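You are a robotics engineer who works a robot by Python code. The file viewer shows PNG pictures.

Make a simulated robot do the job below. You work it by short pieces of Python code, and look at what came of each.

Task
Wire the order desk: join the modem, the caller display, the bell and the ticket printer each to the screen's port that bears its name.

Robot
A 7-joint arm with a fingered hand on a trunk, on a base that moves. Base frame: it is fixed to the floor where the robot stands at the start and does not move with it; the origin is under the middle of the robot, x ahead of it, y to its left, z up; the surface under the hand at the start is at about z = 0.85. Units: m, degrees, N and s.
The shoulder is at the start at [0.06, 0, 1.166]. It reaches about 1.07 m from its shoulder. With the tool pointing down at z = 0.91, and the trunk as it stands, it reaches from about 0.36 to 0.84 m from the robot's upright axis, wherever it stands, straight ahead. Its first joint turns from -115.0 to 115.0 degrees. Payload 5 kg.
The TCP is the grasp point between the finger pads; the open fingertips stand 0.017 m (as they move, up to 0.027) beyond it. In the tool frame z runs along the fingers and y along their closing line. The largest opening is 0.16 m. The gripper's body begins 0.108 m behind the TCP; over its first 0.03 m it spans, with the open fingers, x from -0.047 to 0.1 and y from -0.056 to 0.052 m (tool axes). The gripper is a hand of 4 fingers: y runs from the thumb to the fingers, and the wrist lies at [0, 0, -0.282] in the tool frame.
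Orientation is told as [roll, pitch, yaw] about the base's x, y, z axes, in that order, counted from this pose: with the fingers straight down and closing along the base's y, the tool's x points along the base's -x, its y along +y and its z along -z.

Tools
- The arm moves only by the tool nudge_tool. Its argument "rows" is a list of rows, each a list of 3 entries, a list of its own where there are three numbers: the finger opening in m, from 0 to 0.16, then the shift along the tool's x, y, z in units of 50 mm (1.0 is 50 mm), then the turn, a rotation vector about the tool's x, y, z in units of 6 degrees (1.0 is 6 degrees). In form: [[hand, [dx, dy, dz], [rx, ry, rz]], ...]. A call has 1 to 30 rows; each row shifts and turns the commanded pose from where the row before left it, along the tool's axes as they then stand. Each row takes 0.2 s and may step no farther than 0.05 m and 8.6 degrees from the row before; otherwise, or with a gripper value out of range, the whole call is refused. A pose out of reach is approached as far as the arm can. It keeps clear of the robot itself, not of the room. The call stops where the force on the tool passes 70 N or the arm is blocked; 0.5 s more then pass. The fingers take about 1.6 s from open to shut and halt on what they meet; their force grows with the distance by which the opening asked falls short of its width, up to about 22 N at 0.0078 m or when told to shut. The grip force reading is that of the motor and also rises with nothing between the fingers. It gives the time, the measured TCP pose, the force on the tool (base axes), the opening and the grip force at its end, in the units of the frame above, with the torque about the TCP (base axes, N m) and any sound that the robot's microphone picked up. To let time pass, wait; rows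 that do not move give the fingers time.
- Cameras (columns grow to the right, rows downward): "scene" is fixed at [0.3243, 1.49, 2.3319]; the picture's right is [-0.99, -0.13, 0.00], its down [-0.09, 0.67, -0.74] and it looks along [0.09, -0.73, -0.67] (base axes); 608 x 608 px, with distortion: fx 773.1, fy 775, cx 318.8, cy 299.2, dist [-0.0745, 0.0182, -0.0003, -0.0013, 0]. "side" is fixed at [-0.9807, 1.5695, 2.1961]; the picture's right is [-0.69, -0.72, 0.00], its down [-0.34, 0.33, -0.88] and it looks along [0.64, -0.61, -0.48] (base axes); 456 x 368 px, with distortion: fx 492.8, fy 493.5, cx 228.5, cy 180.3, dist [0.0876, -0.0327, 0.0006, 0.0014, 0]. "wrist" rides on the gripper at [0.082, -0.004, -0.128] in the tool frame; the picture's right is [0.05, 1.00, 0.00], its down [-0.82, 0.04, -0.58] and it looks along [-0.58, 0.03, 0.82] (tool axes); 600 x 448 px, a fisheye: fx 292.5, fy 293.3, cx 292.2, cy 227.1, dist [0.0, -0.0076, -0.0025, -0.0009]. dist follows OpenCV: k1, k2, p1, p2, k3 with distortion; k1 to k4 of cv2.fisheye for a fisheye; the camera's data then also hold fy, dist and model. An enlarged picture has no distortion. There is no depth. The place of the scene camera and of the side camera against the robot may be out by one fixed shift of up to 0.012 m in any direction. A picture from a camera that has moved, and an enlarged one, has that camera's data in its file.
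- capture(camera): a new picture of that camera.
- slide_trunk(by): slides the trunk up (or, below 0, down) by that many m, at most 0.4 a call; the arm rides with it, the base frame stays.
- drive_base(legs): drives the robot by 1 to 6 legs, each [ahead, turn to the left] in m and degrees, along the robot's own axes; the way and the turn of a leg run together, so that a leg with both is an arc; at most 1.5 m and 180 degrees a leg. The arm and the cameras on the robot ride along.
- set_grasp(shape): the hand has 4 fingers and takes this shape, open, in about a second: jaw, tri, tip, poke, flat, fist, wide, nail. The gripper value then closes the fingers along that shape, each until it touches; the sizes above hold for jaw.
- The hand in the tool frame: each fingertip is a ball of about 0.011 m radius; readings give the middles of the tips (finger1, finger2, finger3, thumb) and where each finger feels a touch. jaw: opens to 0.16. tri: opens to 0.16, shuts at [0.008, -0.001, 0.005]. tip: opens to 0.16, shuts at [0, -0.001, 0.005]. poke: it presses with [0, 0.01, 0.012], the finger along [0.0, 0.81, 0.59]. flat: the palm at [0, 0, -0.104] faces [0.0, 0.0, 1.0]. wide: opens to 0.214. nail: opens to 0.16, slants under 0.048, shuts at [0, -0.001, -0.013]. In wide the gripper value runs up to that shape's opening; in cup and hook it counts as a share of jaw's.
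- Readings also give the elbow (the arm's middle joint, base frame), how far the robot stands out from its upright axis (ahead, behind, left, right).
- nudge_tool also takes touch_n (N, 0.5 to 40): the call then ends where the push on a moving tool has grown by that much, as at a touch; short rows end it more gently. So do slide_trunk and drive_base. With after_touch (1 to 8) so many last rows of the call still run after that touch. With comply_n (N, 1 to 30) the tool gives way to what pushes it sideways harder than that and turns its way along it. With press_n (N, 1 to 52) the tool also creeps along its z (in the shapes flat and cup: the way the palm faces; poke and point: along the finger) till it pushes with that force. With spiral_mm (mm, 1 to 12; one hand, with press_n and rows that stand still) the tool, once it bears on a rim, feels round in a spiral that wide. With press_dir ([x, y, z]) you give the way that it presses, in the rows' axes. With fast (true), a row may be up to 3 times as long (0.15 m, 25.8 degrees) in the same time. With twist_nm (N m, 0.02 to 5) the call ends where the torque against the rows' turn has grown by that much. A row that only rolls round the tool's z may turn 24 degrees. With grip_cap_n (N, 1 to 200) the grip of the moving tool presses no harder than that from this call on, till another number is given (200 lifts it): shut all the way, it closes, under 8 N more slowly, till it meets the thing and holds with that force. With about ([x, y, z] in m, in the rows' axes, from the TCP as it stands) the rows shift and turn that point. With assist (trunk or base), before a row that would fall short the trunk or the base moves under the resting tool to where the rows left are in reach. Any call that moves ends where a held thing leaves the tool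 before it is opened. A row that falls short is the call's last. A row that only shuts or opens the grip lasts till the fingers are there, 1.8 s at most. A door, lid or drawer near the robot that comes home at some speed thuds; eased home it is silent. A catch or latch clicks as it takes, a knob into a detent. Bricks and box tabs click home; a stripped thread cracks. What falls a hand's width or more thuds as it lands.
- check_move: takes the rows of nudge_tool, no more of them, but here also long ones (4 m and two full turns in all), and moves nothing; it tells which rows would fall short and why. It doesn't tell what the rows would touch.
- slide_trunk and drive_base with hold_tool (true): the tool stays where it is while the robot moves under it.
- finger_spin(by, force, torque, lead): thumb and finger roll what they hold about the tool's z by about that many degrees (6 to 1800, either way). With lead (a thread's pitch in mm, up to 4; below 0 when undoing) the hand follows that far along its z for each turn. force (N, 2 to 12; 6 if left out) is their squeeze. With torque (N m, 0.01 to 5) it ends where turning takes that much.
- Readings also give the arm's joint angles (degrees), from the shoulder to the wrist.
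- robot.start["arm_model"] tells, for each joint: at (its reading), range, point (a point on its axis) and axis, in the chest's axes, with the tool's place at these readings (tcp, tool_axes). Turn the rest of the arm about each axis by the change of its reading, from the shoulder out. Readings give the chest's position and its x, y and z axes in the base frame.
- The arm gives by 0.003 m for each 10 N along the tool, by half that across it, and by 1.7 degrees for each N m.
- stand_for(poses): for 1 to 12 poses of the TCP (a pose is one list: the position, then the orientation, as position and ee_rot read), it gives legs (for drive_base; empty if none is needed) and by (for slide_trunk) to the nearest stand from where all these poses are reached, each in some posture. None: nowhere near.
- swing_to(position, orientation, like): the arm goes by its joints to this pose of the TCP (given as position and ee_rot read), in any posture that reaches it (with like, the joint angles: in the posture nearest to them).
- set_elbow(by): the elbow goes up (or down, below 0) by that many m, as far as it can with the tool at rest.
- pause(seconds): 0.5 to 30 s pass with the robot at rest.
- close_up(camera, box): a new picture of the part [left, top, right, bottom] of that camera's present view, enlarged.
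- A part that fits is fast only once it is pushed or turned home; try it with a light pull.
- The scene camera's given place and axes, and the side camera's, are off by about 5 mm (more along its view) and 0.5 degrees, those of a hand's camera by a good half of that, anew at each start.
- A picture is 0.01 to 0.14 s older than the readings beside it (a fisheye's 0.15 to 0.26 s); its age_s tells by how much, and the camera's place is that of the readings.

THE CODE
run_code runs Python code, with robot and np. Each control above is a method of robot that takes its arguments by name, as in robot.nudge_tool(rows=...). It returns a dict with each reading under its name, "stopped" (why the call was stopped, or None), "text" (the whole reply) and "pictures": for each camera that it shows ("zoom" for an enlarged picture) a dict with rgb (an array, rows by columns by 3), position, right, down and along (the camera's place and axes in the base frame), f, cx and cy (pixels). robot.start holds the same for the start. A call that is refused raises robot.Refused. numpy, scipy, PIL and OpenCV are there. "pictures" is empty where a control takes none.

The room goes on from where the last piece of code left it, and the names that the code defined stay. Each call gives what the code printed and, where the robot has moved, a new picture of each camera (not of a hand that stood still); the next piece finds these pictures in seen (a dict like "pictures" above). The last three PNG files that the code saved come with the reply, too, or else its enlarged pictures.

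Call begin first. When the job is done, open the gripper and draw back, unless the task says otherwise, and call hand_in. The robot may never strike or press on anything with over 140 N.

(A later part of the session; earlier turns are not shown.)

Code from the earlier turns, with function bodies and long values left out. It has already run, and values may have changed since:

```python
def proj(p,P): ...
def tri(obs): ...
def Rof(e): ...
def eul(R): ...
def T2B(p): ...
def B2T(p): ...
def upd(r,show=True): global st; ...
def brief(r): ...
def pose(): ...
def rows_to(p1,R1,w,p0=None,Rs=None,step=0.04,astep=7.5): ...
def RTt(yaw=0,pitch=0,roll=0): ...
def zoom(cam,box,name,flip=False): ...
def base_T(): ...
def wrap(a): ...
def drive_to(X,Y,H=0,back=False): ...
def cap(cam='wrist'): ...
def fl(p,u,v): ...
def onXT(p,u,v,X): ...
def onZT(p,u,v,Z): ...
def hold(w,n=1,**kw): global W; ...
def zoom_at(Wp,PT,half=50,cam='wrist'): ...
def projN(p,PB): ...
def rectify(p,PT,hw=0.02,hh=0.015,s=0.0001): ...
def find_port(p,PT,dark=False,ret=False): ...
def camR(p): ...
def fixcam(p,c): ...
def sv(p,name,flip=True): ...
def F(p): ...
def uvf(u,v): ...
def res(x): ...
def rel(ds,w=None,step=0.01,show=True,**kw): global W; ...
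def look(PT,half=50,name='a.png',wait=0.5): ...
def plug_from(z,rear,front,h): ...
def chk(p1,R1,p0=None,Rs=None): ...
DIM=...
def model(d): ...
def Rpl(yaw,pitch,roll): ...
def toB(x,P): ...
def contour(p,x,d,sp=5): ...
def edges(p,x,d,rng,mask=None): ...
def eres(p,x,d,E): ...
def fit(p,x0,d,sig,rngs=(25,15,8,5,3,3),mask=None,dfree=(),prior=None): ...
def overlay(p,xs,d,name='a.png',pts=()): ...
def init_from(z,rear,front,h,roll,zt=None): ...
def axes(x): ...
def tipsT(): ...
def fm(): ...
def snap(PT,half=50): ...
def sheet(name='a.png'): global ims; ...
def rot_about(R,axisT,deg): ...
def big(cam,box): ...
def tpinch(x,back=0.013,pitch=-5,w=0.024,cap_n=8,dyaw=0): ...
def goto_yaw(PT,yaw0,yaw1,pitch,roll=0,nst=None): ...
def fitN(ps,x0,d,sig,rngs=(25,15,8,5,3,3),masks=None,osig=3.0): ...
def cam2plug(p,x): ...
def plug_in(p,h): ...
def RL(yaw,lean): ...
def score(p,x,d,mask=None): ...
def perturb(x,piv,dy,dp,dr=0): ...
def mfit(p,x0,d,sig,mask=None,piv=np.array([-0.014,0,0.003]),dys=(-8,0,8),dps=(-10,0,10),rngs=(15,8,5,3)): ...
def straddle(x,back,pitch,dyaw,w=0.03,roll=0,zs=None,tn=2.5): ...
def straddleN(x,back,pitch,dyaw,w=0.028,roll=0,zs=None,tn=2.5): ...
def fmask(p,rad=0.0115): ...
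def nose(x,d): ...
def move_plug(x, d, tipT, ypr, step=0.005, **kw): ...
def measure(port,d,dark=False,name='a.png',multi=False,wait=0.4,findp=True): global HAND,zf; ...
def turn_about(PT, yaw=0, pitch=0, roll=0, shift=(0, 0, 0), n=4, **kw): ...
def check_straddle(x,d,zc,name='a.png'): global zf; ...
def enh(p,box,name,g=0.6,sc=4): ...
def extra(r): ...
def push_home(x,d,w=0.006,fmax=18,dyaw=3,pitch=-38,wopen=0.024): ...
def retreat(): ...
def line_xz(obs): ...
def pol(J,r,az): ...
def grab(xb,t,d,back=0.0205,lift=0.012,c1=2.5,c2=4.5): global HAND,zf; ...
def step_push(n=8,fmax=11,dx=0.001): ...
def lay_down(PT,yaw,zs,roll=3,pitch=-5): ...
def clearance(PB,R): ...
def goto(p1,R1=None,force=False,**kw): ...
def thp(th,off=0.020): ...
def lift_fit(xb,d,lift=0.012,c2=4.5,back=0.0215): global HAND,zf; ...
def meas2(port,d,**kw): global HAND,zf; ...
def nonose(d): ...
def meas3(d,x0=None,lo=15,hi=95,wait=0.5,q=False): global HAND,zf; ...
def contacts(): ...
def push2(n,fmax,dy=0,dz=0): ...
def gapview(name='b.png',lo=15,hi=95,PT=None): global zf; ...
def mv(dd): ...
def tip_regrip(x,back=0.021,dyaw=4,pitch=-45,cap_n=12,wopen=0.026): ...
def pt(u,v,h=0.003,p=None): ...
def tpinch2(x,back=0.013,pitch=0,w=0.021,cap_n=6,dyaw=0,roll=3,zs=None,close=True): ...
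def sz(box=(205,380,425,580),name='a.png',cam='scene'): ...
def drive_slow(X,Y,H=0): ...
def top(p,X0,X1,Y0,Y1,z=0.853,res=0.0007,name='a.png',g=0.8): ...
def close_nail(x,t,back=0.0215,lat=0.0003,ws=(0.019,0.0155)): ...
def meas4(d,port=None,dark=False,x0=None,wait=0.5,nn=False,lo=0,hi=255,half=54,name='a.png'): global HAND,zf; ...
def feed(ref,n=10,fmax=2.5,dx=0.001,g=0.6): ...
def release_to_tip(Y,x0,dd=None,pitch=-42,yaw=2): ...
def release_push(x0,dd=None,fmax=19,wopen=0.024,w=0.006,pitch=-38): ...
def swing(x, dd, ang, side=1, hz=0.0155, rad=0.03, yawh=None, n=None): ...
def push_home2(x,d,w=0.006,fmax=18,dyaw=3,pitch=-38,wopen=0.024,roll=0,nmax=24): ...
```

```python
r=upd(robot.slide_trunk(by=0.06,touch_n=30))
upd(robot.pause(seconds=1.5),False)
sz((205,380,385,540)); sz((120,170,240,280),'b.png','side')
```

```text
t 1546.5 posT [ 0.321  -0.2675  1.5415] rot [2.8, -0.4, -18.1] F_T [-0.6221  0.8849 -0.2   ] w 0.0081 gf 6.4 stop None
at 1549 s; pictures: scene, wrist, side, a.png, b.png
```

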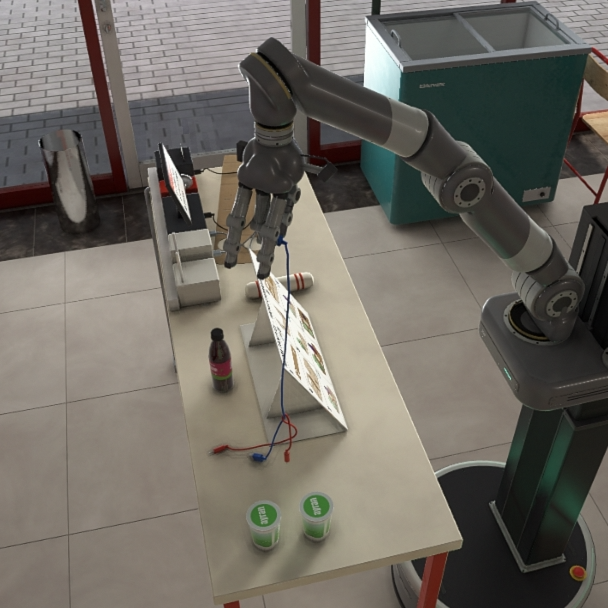

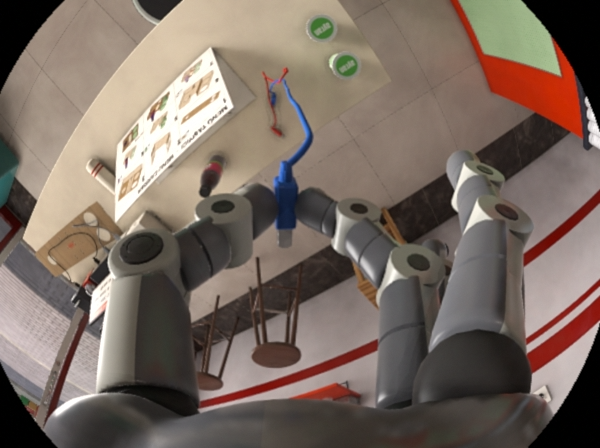

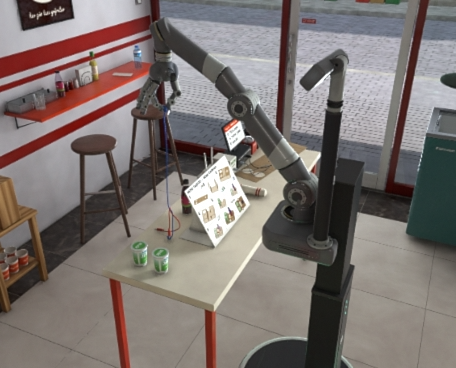

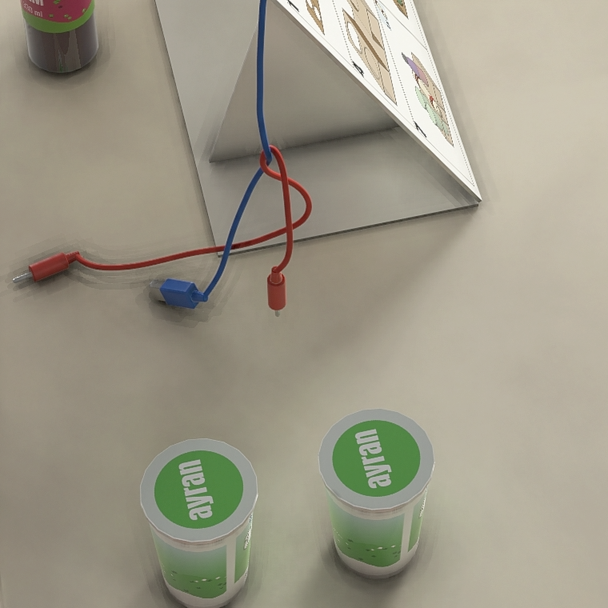

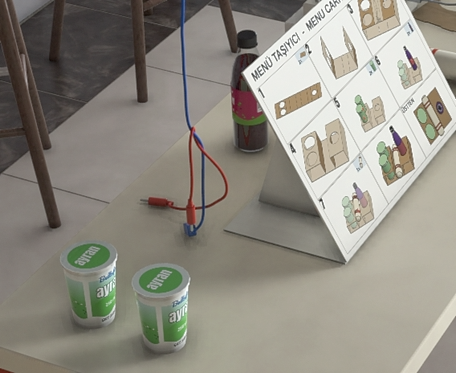

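```python
goto(T2B([0.24,-0.25,1.46]),step=0.01)
goto(T2B([0.19,-0.24,1.38]),step=0.01)
goto(T2B([0.15,-0.21,1.28]),step=0.01)
upd(robot.pause(seconds=0.5),False)
sz((205,400,425,580)); top(F(zoom_at(cap(),[0.25,-0.25,0.853],130)),0.0,0.55,-0.45,-0.0,name='c.png')
```

```text
t 1551.7 posT [ 0.2368 -0.2497  1.4603] rot [2.5, -0.3, -18.2] F_T [-0.1599 -0.6888 -0.4   ] w 0.008 gf 6.7 stop None
t 1554.2 posT [ 0.1911 -0.241   1.3813] rot [2.5, -0.3, -18.1] F_T [ 0.0305  0.6317 -0.4   ] w 0.0069 gf 6.1 stop None
t 1557.1 posT [ 0.1514 -0.209   1.2787] rot [2.5, -0.3, -18.1] F_T [-0.2492  0.7402  0.3   ] w 0.0069 gf 6.0 stop None
at 1558 s; pictures: scene, wrist, side, a.png, c.png
```

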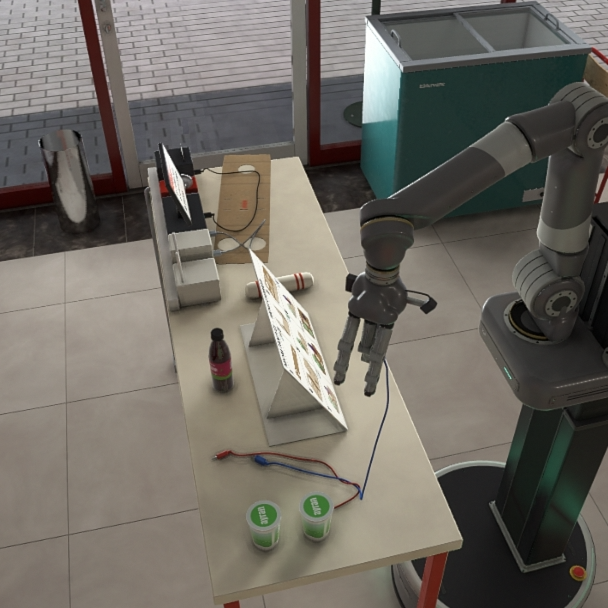

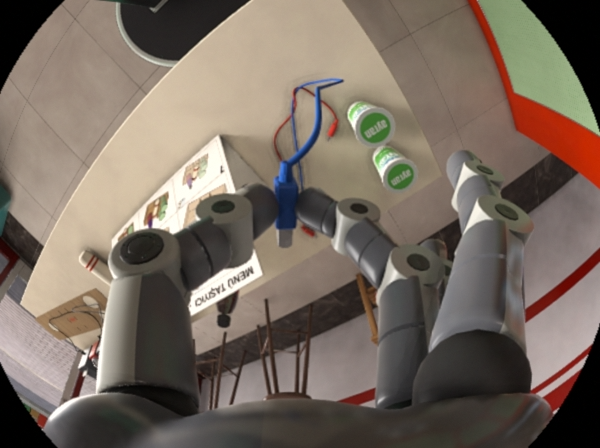

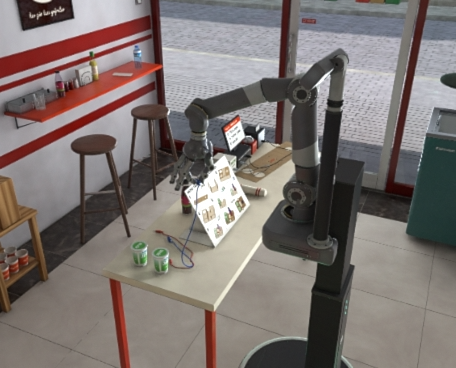

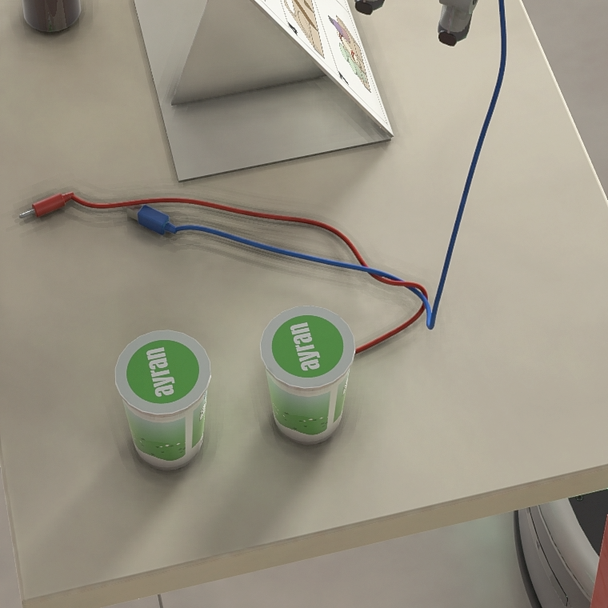

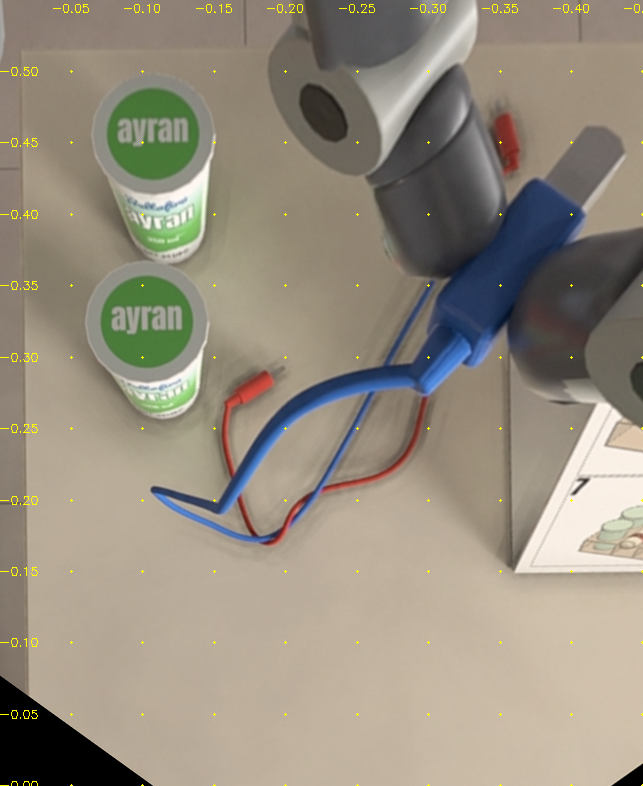

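```python
goto(T2B([0.10,-0.24,1.16]),step=0.012)
goto(T2B([0.085,-0.30,1.03]),step=0.012)
goto(T2B([0.08,-0.36,0.93]),step=0.012)
upd(robot.pause(seconds=0.5),False); sz((205,400,425,580),'b.png'); fm()
```

```text
t 1561.2 posT [ 0.1005 -0.2413  1.1582] rot [2.5, -0.2, -18.1] F_T [-0.2588 -0.1141  0.5   ] w 0.0079 gf 6.6 stop None
t 1564.0 posT [ 0.0843 -0.2997  1.0296] rot [2.5, -0.2, -18.1] F_T [-0.0362 -0.0932  0.    ] w 0.0079 gf 5.9 stop None
t 1566.5 posT [ 0.0804 -0.361   0.9292] rot [2.5, -0.2, -18.1] F_T [ 0.565  -0.7555  0.2   ] w 0.0065 gf 6.0 stop None
   F [-0.5 -0.5  0.7] touch [None, [0.0006, 0.0057, 0.0064], None, [0.0004, -0.0066, 0.0051]] w 0.0065 f2 [ 0.0896 -0.3496  0.924 ]
at 1568 s; pictures: scene, wrist, side, b.png
```

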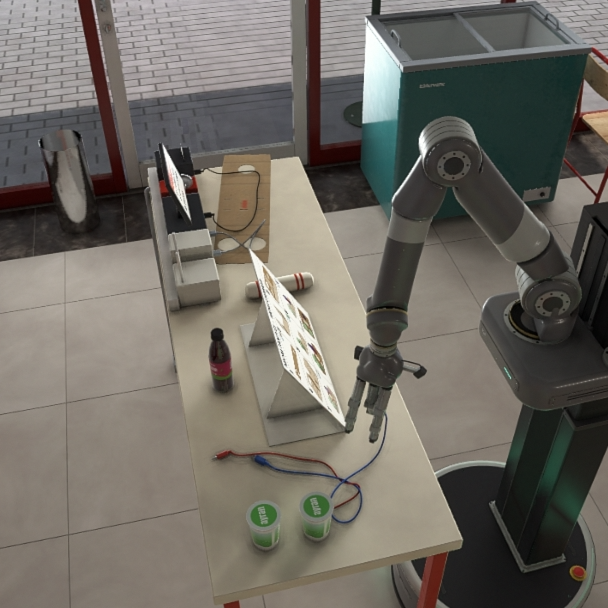

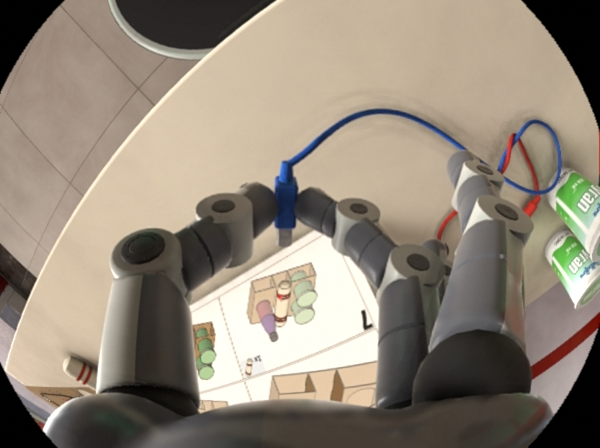

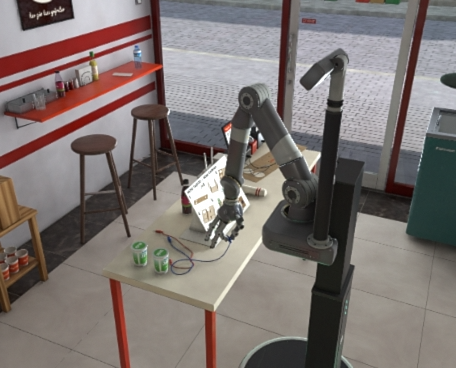

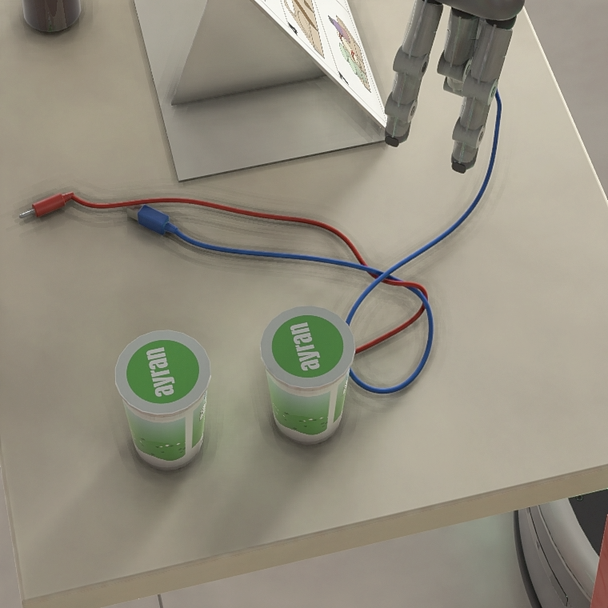

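```python
goto(T2B([0.09,-0.31,1.10]),step=0.012)
goto(T2B([0.09,-0.31,1.25]),step=0.010)
upd(robot.pause(seconds=0.5),False); sz((205,400,425,580),'b.png'); fm()
```

```text
t 1571.2 posT [ 0.0891 -0.31    1.1021] rot [2.5, -0.3, -18.1] F_T [0.5385 0.0057 0.1   ] w 0.0071 gf 6.0 stop None
t 1574.7 posT [ 0.09   -0.3093  1.2487] rot [2.6, -0.2, -18.2] F_T [ 1.4652  0.1825 -0.2   ] w 0.0071 gf 6.0 stop None
   F [0.1 0.2 0.6] touch [None, [-0.0001, 0.006, 0.0058], None, [0.0006, -0.0057, 0.0046]] w 0.0074 f2 [ 0.0987 -0.2977  1.2427]
at 1577 s; pictures: scene, wrist, side, b.png
```

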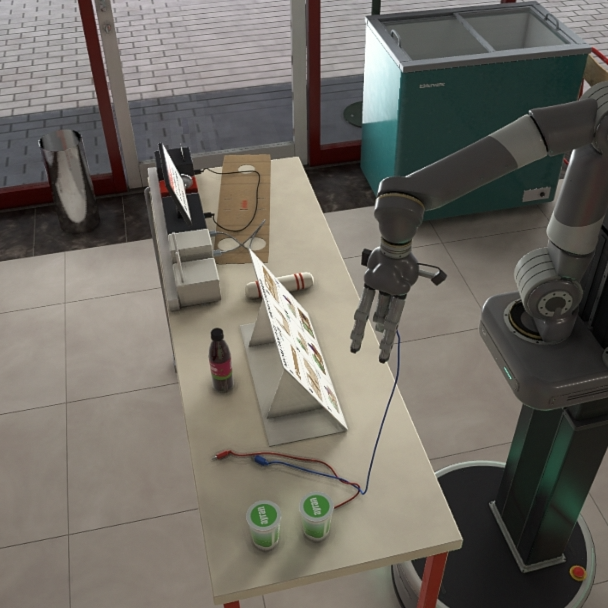

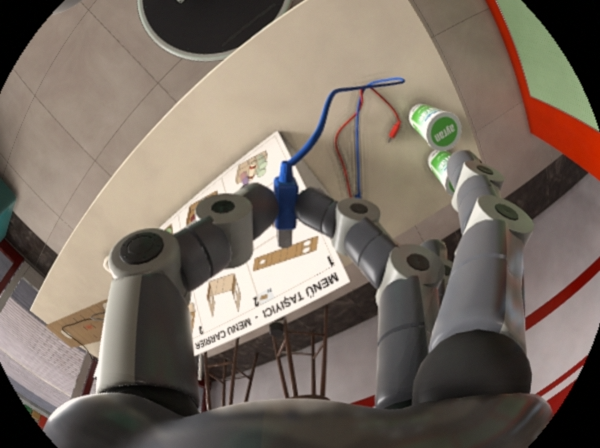

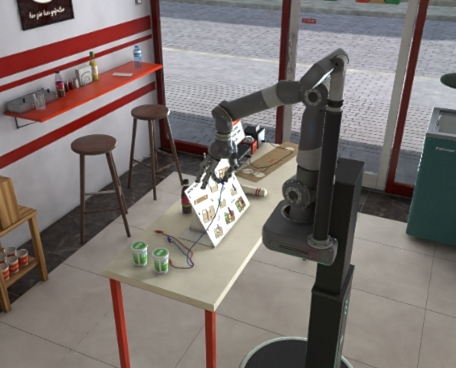

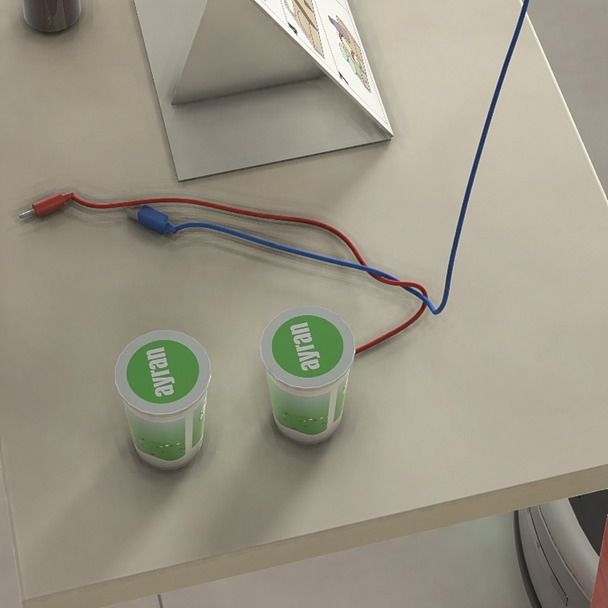

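```python
goto(T2B([0.05,-0.42,1.21]),step=0.010)
goto(T2B([0.05,-0.52,1.11]),step=0.010)
upd(robot.pause(seconds=0.5),False); sz((205,380,425,580),'b.png'); fm()
```

```text
t 1579.6 posT [ 0.0507 -0.4204  1.2099] rot [2.6, -0.2, -18.2] F_T [-0.8543  0.0096 -0.3   ] w 0.0078 gf 5.7 stop None
t 1583.1 posT [ 0.0502 -0.5224  1.1117] rot [2.6, -0.2, -18.1] F_T [-0.725   0.0667 -0.3   ] w 0.0078 gf 6.5 stop None
   F [-0.7  1.   0.1] touch [None, [-0.0001, 0.0062, 0.0064], None, [-0.0004, -0.0068, 0.0045]] w 0.0078 f2 [ 0.0588 -0.5105  1.1063]
at 1584 s; pictures: scene, wrist, side, b.png
```

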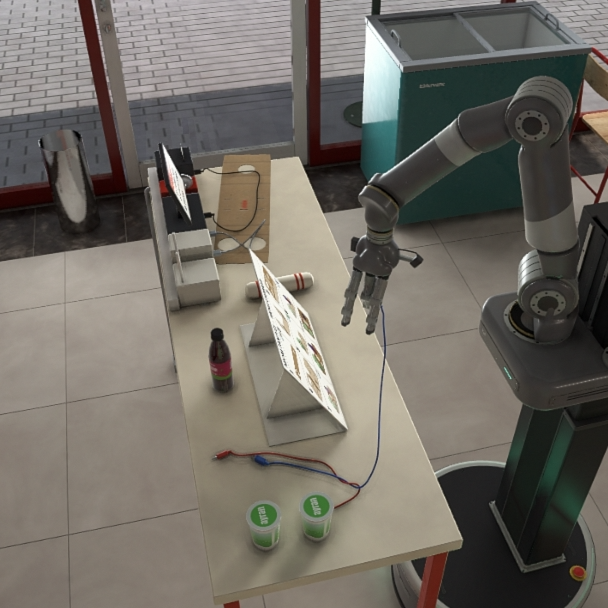

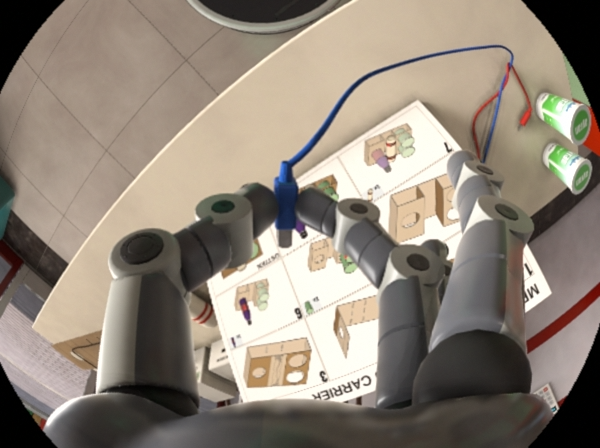

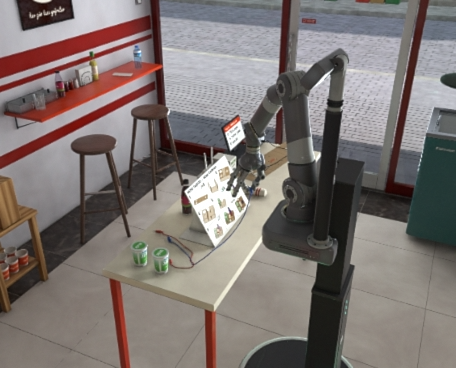

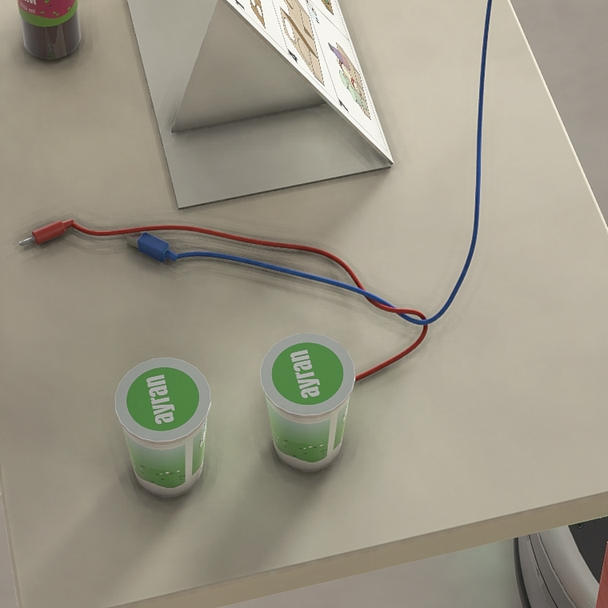

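```python
goto(T2B([0.065,-0.58,1.0]),RTt(5,0,3),step=0.010,astep=4)
goto(T2B([0.07,-0.605,0.885]),RTt(5,0,3),step=0.010)
upd(robot.pause(seconds=0.5),False); sz((205,340,425,560),'b.png'); fm()
```

```text
t 1587.4 posT [ 0.0647 -0.5784  0.9994] rot [3.2, 0.0, 25.8] F_T [ 0.9476 -0.0458 -0.4   ] w 0.0071 gf 5.3 stop None
t 1590.2 posT [ 0.0691 -0.6086  0.8828] rot [2.8, -0.1, 26.4] F_T [ 0.4605  0.3577 -0.4   ] w 0.0071 gf 6.4 stop None
   F [ 0.1 -0.4  0.3] touch [None, [0.0003, 0.0049, 0.006], None, [0.0006, -0.0073, 0.0052]] w 0.0076 f2 [ 0.0676 -0.5937  0.8778]
at 1591 s; pictures: scene, wrist, side, b.png
```

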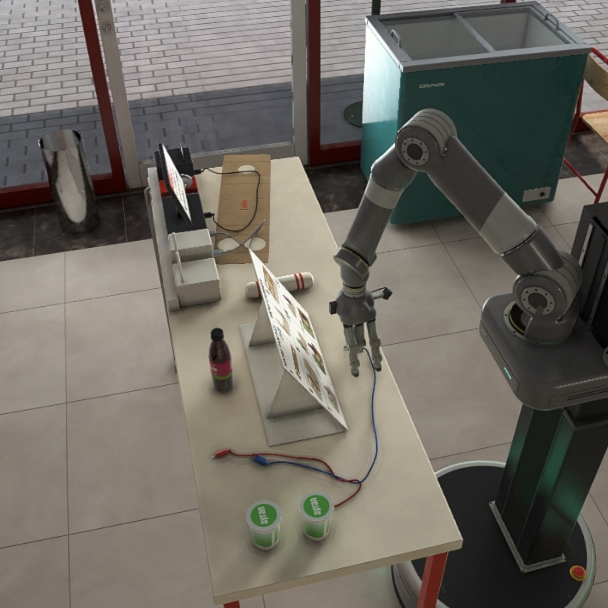

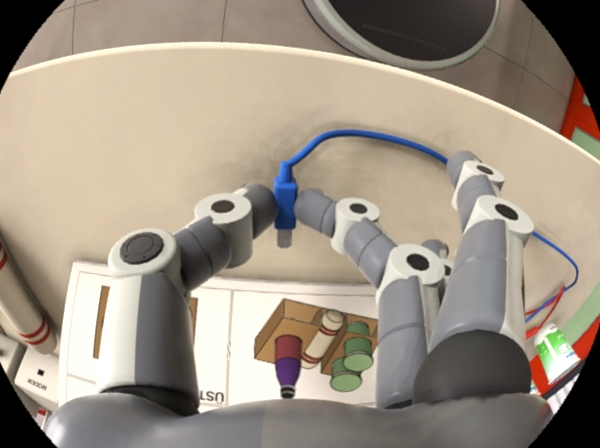

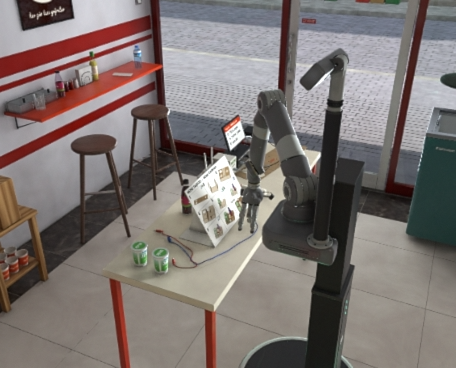

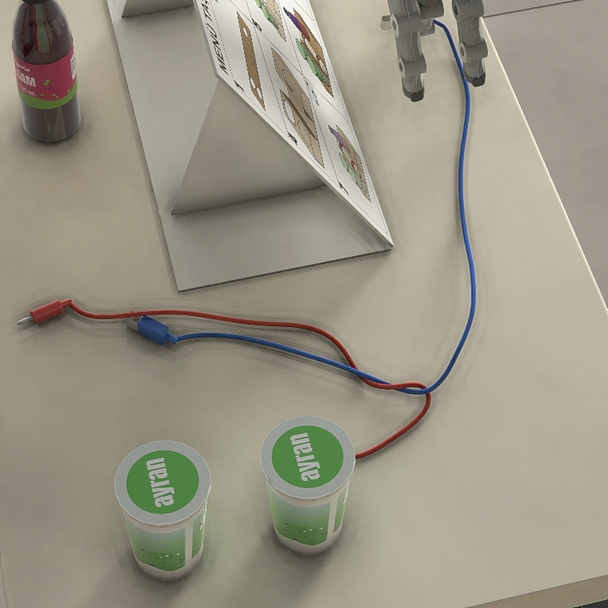

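```python
import inspect
print(pose())
print(DIM)
sz((205,400,425,580),'a.png')
```

```text
(array([0.415 , 0.0562, 0.8831]), array([[-0.8957, -0.4442, -0.0202],
       [-0.4446,  0.8946,  0.0445],
       [-0.0017,  0.0488, -0.9988]]))
{'usb': {'L': 0.0255, 'W': 0.0156, 'H': 0.0115, 'Lt': 0.0096, 'tw': 0.012, 'th': 0.0045, 'ch': 0.0022, 'cw': 0.0014, 'r': 0.0015, 'Lr': 0.01, 'r0': 0.0037, 'r1': 0.0026}, 'rj': {'L': 0.0255, 'W': 0.0156, 'H': 0.0115, 'Lt': 0.013, 'tw': 0.0116, 'th': 0.0079, 'ch': 0.0022, 'cw': 0.0014, 'r': 0.0015, 'Lr': 0.01, 'r0': 0.0038, 'r1': 0.0026}}
at 1591 s; pictures: a.png
```

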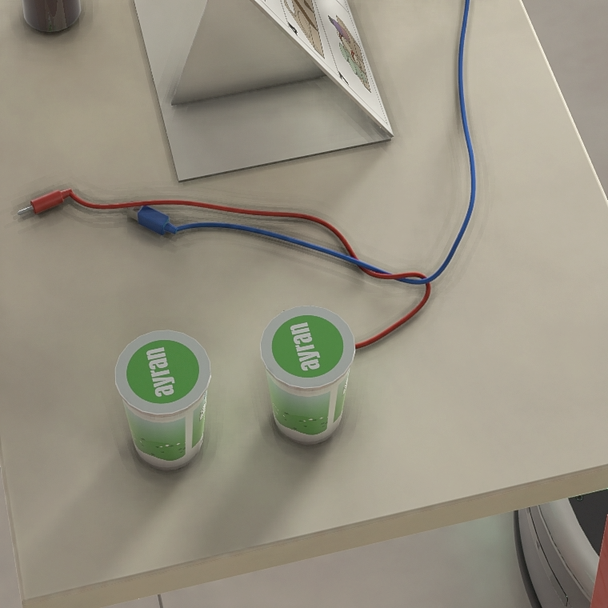

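```python
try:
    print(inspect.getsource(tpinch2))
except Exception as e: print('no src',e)
import dis
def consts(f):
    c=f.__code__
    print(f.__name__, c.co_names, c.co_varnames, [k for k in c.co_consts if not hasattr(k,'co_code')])
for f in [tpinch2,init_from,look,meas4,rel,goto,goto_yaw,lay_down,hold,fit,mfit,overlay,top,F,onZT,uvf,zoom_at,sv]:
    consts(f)
p=cap('scene'); 
from PIL import Image
Image.fromarray(p['rgb']).resize((1216,1216),Image.LANCZOS).save('b.png')
p=cap('wrist'); Image.fromarray(p['rgb']).save('c.png')
```

```text
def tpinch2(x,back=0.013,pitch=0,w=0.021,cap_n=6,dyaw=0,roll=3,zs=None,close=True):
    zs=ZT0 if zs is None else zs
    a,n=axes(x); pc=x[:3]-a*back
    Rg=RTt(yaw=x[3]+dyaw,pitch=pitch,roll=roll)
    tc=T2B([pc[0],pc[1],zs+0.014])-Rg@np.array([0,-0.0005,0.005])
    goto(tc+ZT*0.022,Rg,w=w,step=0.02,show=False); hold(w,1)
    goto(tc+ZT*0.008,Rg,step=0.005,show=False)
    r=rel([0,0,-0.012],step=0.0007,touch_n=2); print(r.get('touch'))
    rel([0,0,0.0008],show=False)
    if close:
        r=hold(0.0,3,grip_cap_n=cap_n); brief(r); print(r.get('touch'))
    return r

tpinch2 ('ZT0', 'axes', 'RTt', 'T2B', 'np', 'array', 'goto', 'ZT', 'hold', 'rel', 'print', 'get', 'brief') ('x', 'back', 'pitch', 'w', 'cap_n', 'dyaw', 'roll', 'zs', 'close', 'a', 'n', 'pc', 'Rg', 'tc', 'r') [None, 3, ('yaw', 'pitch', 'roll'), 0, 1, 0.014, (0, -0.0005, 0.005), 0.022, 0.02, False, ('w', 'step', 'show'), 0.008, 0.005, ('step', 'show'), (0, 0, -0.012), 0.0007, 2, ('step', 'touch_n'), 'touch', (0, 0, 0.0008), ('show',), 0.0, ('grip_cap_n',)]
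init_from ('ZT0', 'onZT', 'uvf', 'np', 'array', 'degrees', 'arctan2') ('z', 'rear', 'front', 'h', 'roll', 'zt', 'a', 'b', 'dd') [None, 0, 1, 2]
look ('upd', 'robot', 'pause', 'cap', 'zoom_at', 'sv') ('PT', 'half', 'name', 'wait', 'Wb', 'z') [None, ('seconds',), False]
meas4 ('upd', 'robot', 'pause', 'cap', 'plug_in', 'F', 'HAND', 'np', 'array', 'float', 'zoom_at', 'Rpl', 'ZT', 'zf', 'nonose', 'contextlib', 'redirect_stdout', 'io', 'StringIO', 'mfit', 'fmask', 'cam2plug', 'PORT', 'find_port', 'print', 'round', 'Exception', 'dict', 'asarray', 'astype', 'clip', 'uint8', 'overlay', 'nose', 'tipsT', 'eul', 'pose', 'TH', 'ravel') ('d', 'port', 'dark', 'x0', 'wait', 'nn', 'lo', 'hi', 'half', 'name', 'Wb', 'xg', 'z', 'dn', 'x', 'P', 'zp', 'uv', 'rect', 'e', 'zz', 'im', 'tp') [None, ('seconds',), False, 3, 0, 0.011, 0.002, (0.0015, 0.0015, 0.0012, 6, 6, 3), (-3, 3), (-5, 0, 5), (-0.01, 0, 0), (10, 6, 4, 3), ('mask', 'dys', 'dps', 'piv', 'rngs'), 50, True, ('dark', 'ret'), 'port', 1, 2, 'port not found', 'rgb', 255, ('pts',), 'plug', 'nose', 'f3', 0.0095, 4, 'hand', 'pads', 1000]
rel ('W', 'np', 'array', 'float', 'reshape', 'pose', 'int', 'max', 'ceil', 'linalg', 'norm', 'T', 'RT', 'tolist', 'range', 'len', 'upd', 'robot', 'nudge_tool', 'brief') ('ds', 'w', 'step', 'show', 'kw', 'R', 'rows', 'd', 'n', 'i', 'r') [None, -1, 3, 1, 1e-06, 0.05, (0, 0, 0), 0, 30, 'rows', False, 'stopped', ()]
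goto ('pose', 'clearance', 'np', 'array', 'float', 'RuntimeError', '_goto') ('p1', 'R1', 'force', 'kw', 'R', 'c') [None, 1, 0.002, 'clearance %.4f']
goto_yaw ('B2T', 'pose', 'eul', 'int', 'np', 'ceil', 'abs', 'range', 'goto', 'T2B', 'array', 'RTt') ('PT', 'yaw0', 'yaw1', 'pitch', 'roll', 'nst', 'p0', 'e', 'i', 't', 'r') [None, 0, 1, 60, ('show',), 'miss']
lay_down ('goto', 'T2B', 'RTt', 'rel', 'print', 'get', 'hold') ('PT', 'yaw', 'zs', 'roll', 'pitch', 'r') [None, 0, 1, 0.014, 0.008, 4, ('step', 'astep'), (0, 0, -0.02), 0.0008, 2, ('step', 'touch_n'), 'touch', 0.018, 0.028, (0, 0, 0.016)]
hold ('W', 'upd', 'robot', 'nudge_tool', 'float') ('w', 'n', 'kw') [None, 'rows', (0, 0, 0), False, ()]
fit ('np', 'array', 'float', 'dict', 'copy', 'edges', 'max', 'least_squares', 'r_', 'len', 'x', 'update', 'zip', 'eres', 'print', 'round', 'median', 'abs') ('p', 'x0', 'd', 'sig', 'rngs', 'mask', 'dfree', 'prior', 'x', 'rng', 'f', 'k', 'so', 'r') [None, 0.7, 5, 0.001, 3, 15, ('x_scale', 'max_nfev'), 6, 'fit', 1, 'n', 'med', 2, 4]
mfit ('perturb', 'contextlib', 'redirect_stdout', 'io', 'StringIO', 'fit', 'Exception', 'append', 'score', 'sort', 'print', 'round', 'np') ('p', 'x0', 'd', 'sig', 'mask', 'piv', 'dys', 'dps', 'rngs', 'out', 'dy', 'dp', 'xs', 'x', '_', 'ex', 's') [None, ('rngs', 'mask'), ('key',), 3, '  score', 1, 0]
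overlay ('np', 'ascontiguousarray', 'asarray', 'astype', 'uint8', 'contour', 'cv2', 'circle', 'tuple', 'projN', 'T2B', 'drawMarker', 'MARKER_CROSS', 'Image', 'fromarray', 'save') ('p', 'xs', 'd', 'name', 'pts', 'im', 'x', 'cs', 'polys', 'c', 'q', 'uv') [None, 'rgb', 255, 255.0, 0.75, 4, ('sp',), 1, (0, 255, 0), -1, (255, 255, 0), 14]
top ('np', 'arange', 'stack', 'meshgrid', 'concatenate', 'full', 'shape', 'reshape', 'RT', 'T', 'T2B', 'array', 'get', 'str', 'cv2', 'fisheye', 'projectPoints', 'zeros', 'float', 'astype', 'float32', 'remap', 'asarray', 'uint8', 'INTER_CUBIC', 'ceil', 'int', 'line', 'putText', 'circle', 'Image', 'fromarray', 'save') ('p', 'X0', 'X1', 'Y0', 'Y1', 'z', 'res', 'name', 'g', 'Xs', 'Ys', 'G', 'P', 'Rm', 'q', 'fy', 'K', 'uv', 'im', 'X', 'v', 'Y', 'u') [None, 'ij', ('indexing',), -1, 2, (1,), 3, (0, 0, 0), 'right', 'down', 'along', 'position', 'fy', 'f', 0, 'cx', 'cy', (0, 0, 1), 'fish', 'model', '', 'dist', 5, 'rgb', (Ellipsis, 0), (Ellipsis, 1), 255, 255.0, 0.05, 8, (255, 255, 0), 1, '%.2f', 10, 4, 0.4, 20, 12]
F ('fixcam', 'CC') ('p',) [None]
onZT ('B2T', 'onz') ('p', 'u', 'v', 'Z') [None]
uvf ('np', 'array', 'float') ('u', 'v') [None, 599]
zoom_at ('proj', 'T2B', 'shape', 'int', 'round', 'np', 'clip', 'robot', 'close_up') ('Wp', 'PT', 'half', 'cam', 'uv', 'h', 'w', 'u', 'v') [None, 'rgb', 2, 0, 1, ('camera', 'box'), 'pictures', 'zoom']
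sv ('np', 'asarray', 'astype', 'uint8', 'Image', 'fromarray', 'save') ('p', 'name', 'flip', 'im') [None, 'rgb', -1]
at 1591 s; pictures: b.png, c.png
```

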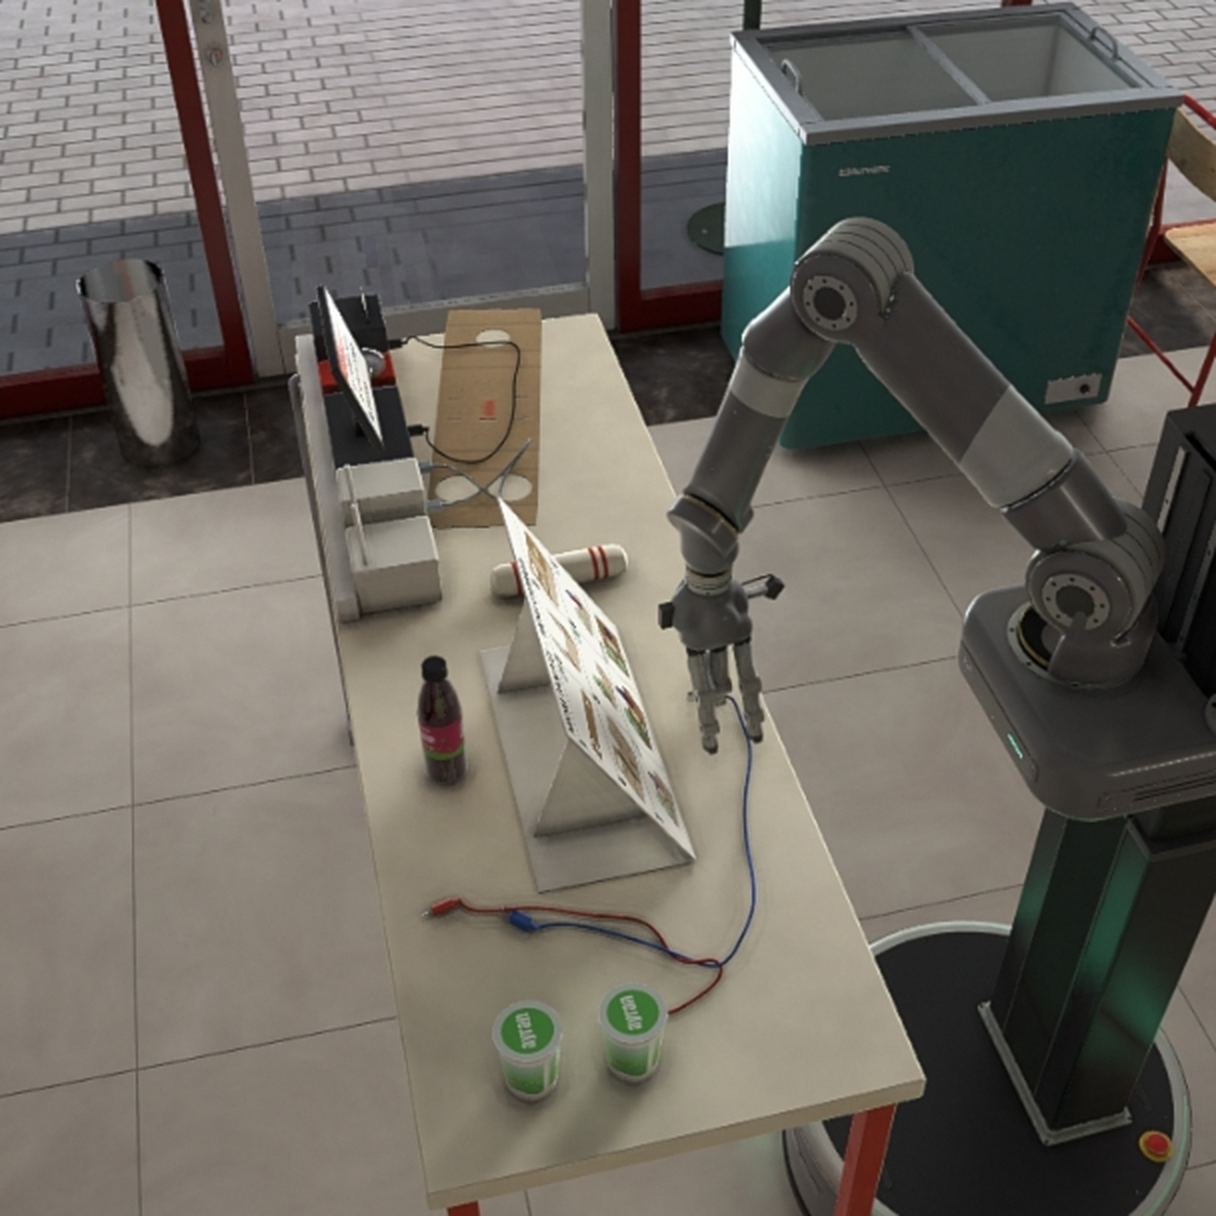

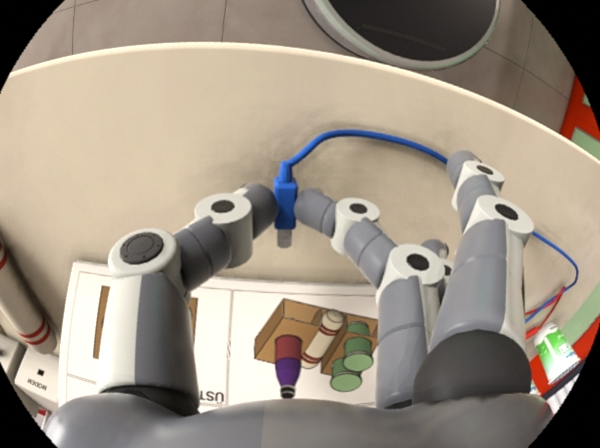

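```python
rel([0.008,0,0],show=False)
r=rel([0,0,-0.02],step=0.0008,touch_n=2); print(r.get('touch'))
hold(0.016,1); hold(0.026,2)
rel([-0.005,0,0.04],step=0.01)
goto(T2B([0.05,-0.55,1.0]),RTt(5,0,0),step=0.03)
goto(T2B([0.08,-0.27,1.05]),RTt(5,0,0),step=0.03)
goto(T2B([0.27,-0.27,1.05]),RTt(0,0,0),step=0.03)
upd(robot.pause(seconds=0.5),False)
Wb=cap(); Image.fromarray(Wb['rgb'][::-1,::-1]).save('b.png')
z=sz((205,400,425,580),'a.png')
top(z,0.0,0.54,-0.5,-0.05,name='c.png')
```

```text
t 1596.6 posT [ 0.0785 -0.6057  0.8709] rot [2.8, -0.1, 26.4] F_T [-1.2064 -0.0684  1.2   ] w 0.0077 gf 5.9 stop stopped in row 21: the force on the tool changed by as much as was asked; the commanded pose now lies on the row's line, as far along as the tool got
[None, [0.0002, 0.0064, 0.0065], None, [0.0002, -0.0067, 0.0051]]
t 1600.3 posT [ 0.0717 -0.6071  0.9096] rot [2.7, -0.2, 26.4] F_T [ 0.078 -0.352  0.   ] w 0.0239 gf 0.0 stop None
t 1601.6 posT [ 0.0498 -0.5474  1.0037] rot [0.1, 0.1, 26.3] F_T [0.6108 0.1921 0.7   ] w 0.0239 gf 0.1 stop None
t 1604.1 posT [ 0.0804 -0.27    1.047 ] rot [-0.4, 0.1, 26.2] F_T [ 0.4339  1.1188 -0.5   ] w 0.0239 gf 0.1 stop None
t 1605.9 posT [ 0.2702 -0.2712  1.0505] rot [0.4, 0.2, 21.2] F_T [-0.8391  0.3255 -0.7   ] w 0.0239 gf 0.1 stop None
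at 1606 s; pictures: scene, wrist, side, b.png, a.png, c.png
```

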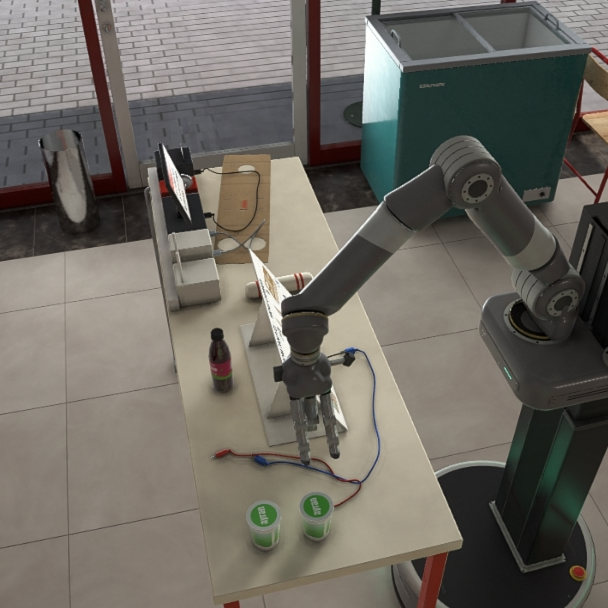

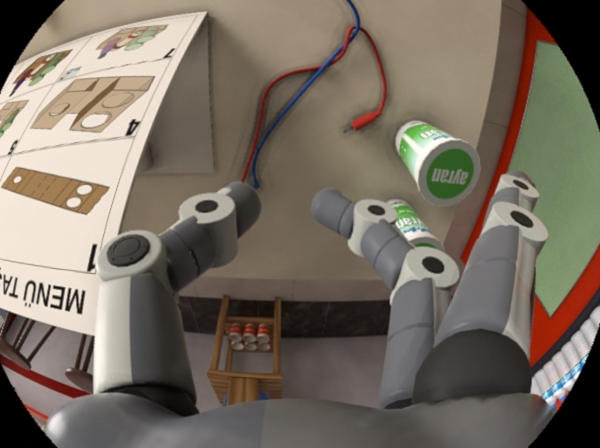

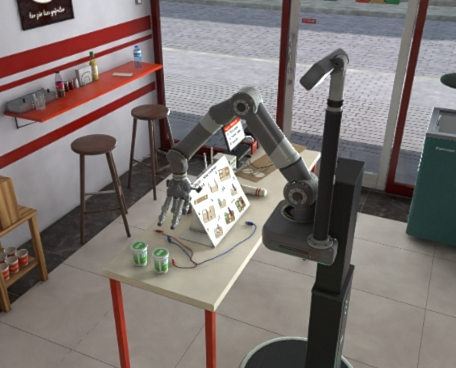

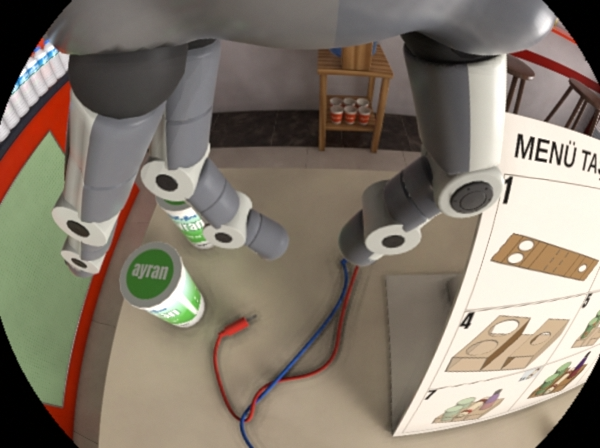

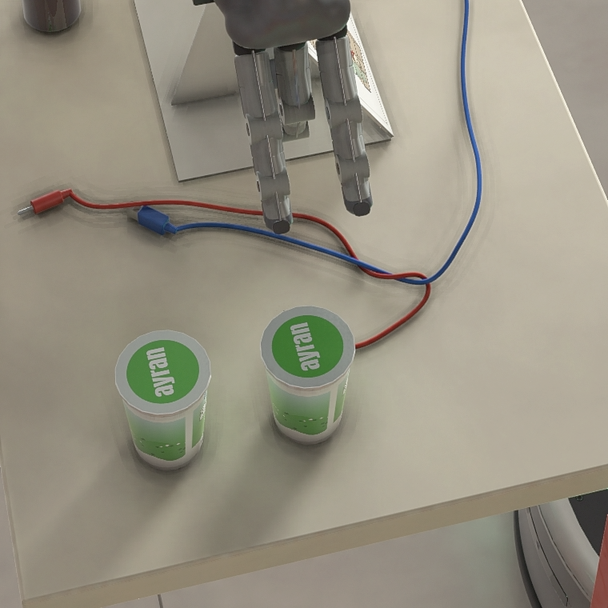

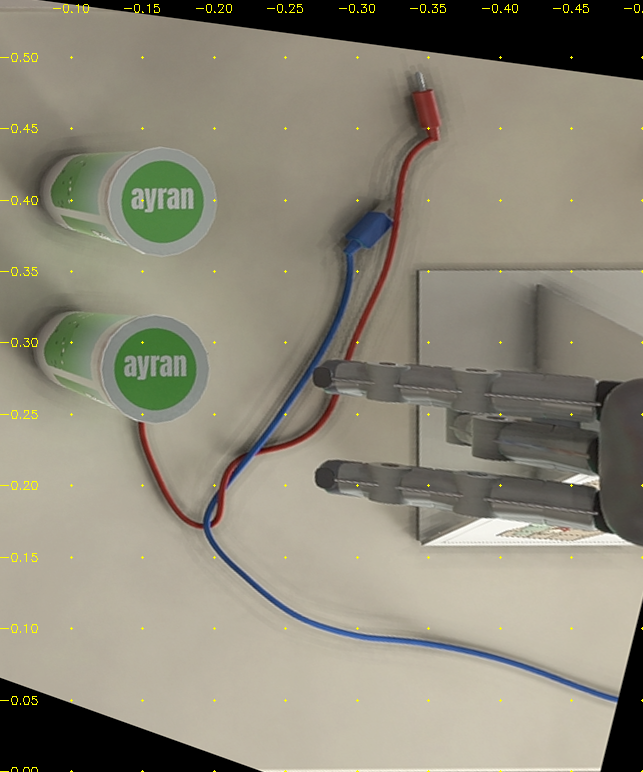

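```python
goto(T2B([0.35,-0.27,1.03]),RTt(-45,0,2),step=0.03)
goto(T2B([0.375,-0.303,0.92]),RTt(-45,0,2),step=0.02)
z=look([0.374,-0.303,0.857],50,name='a.png'); zf=F(z)
print(tipsT())
```

```text
t 1608.2 posT [ 0.3513 -0.2717  1.029 ] rot [1.8, 0.0, -23.9] F_T [-0.2644  0.4243  0.3   ] w 0.0239 gf 0.1 stop None
t 1609.8 posT [ 0.3733 -0.3008  0.9192] rot [2.1, 0.1, -23.7] F_T [ 0.1921 -0.6108  0.9   ] w 0.0239 gf 0.0 stop None
[[ 0.4367 -0.194   0.9364]
 [ 0.3897 -0.2847  0.9125]
 [ 0.483  -0.2338  0.9389]
 [ 0.3552 -0.3186  0.9132]]
at 1610 s; pictures: scene, wrist, side, a.png
```

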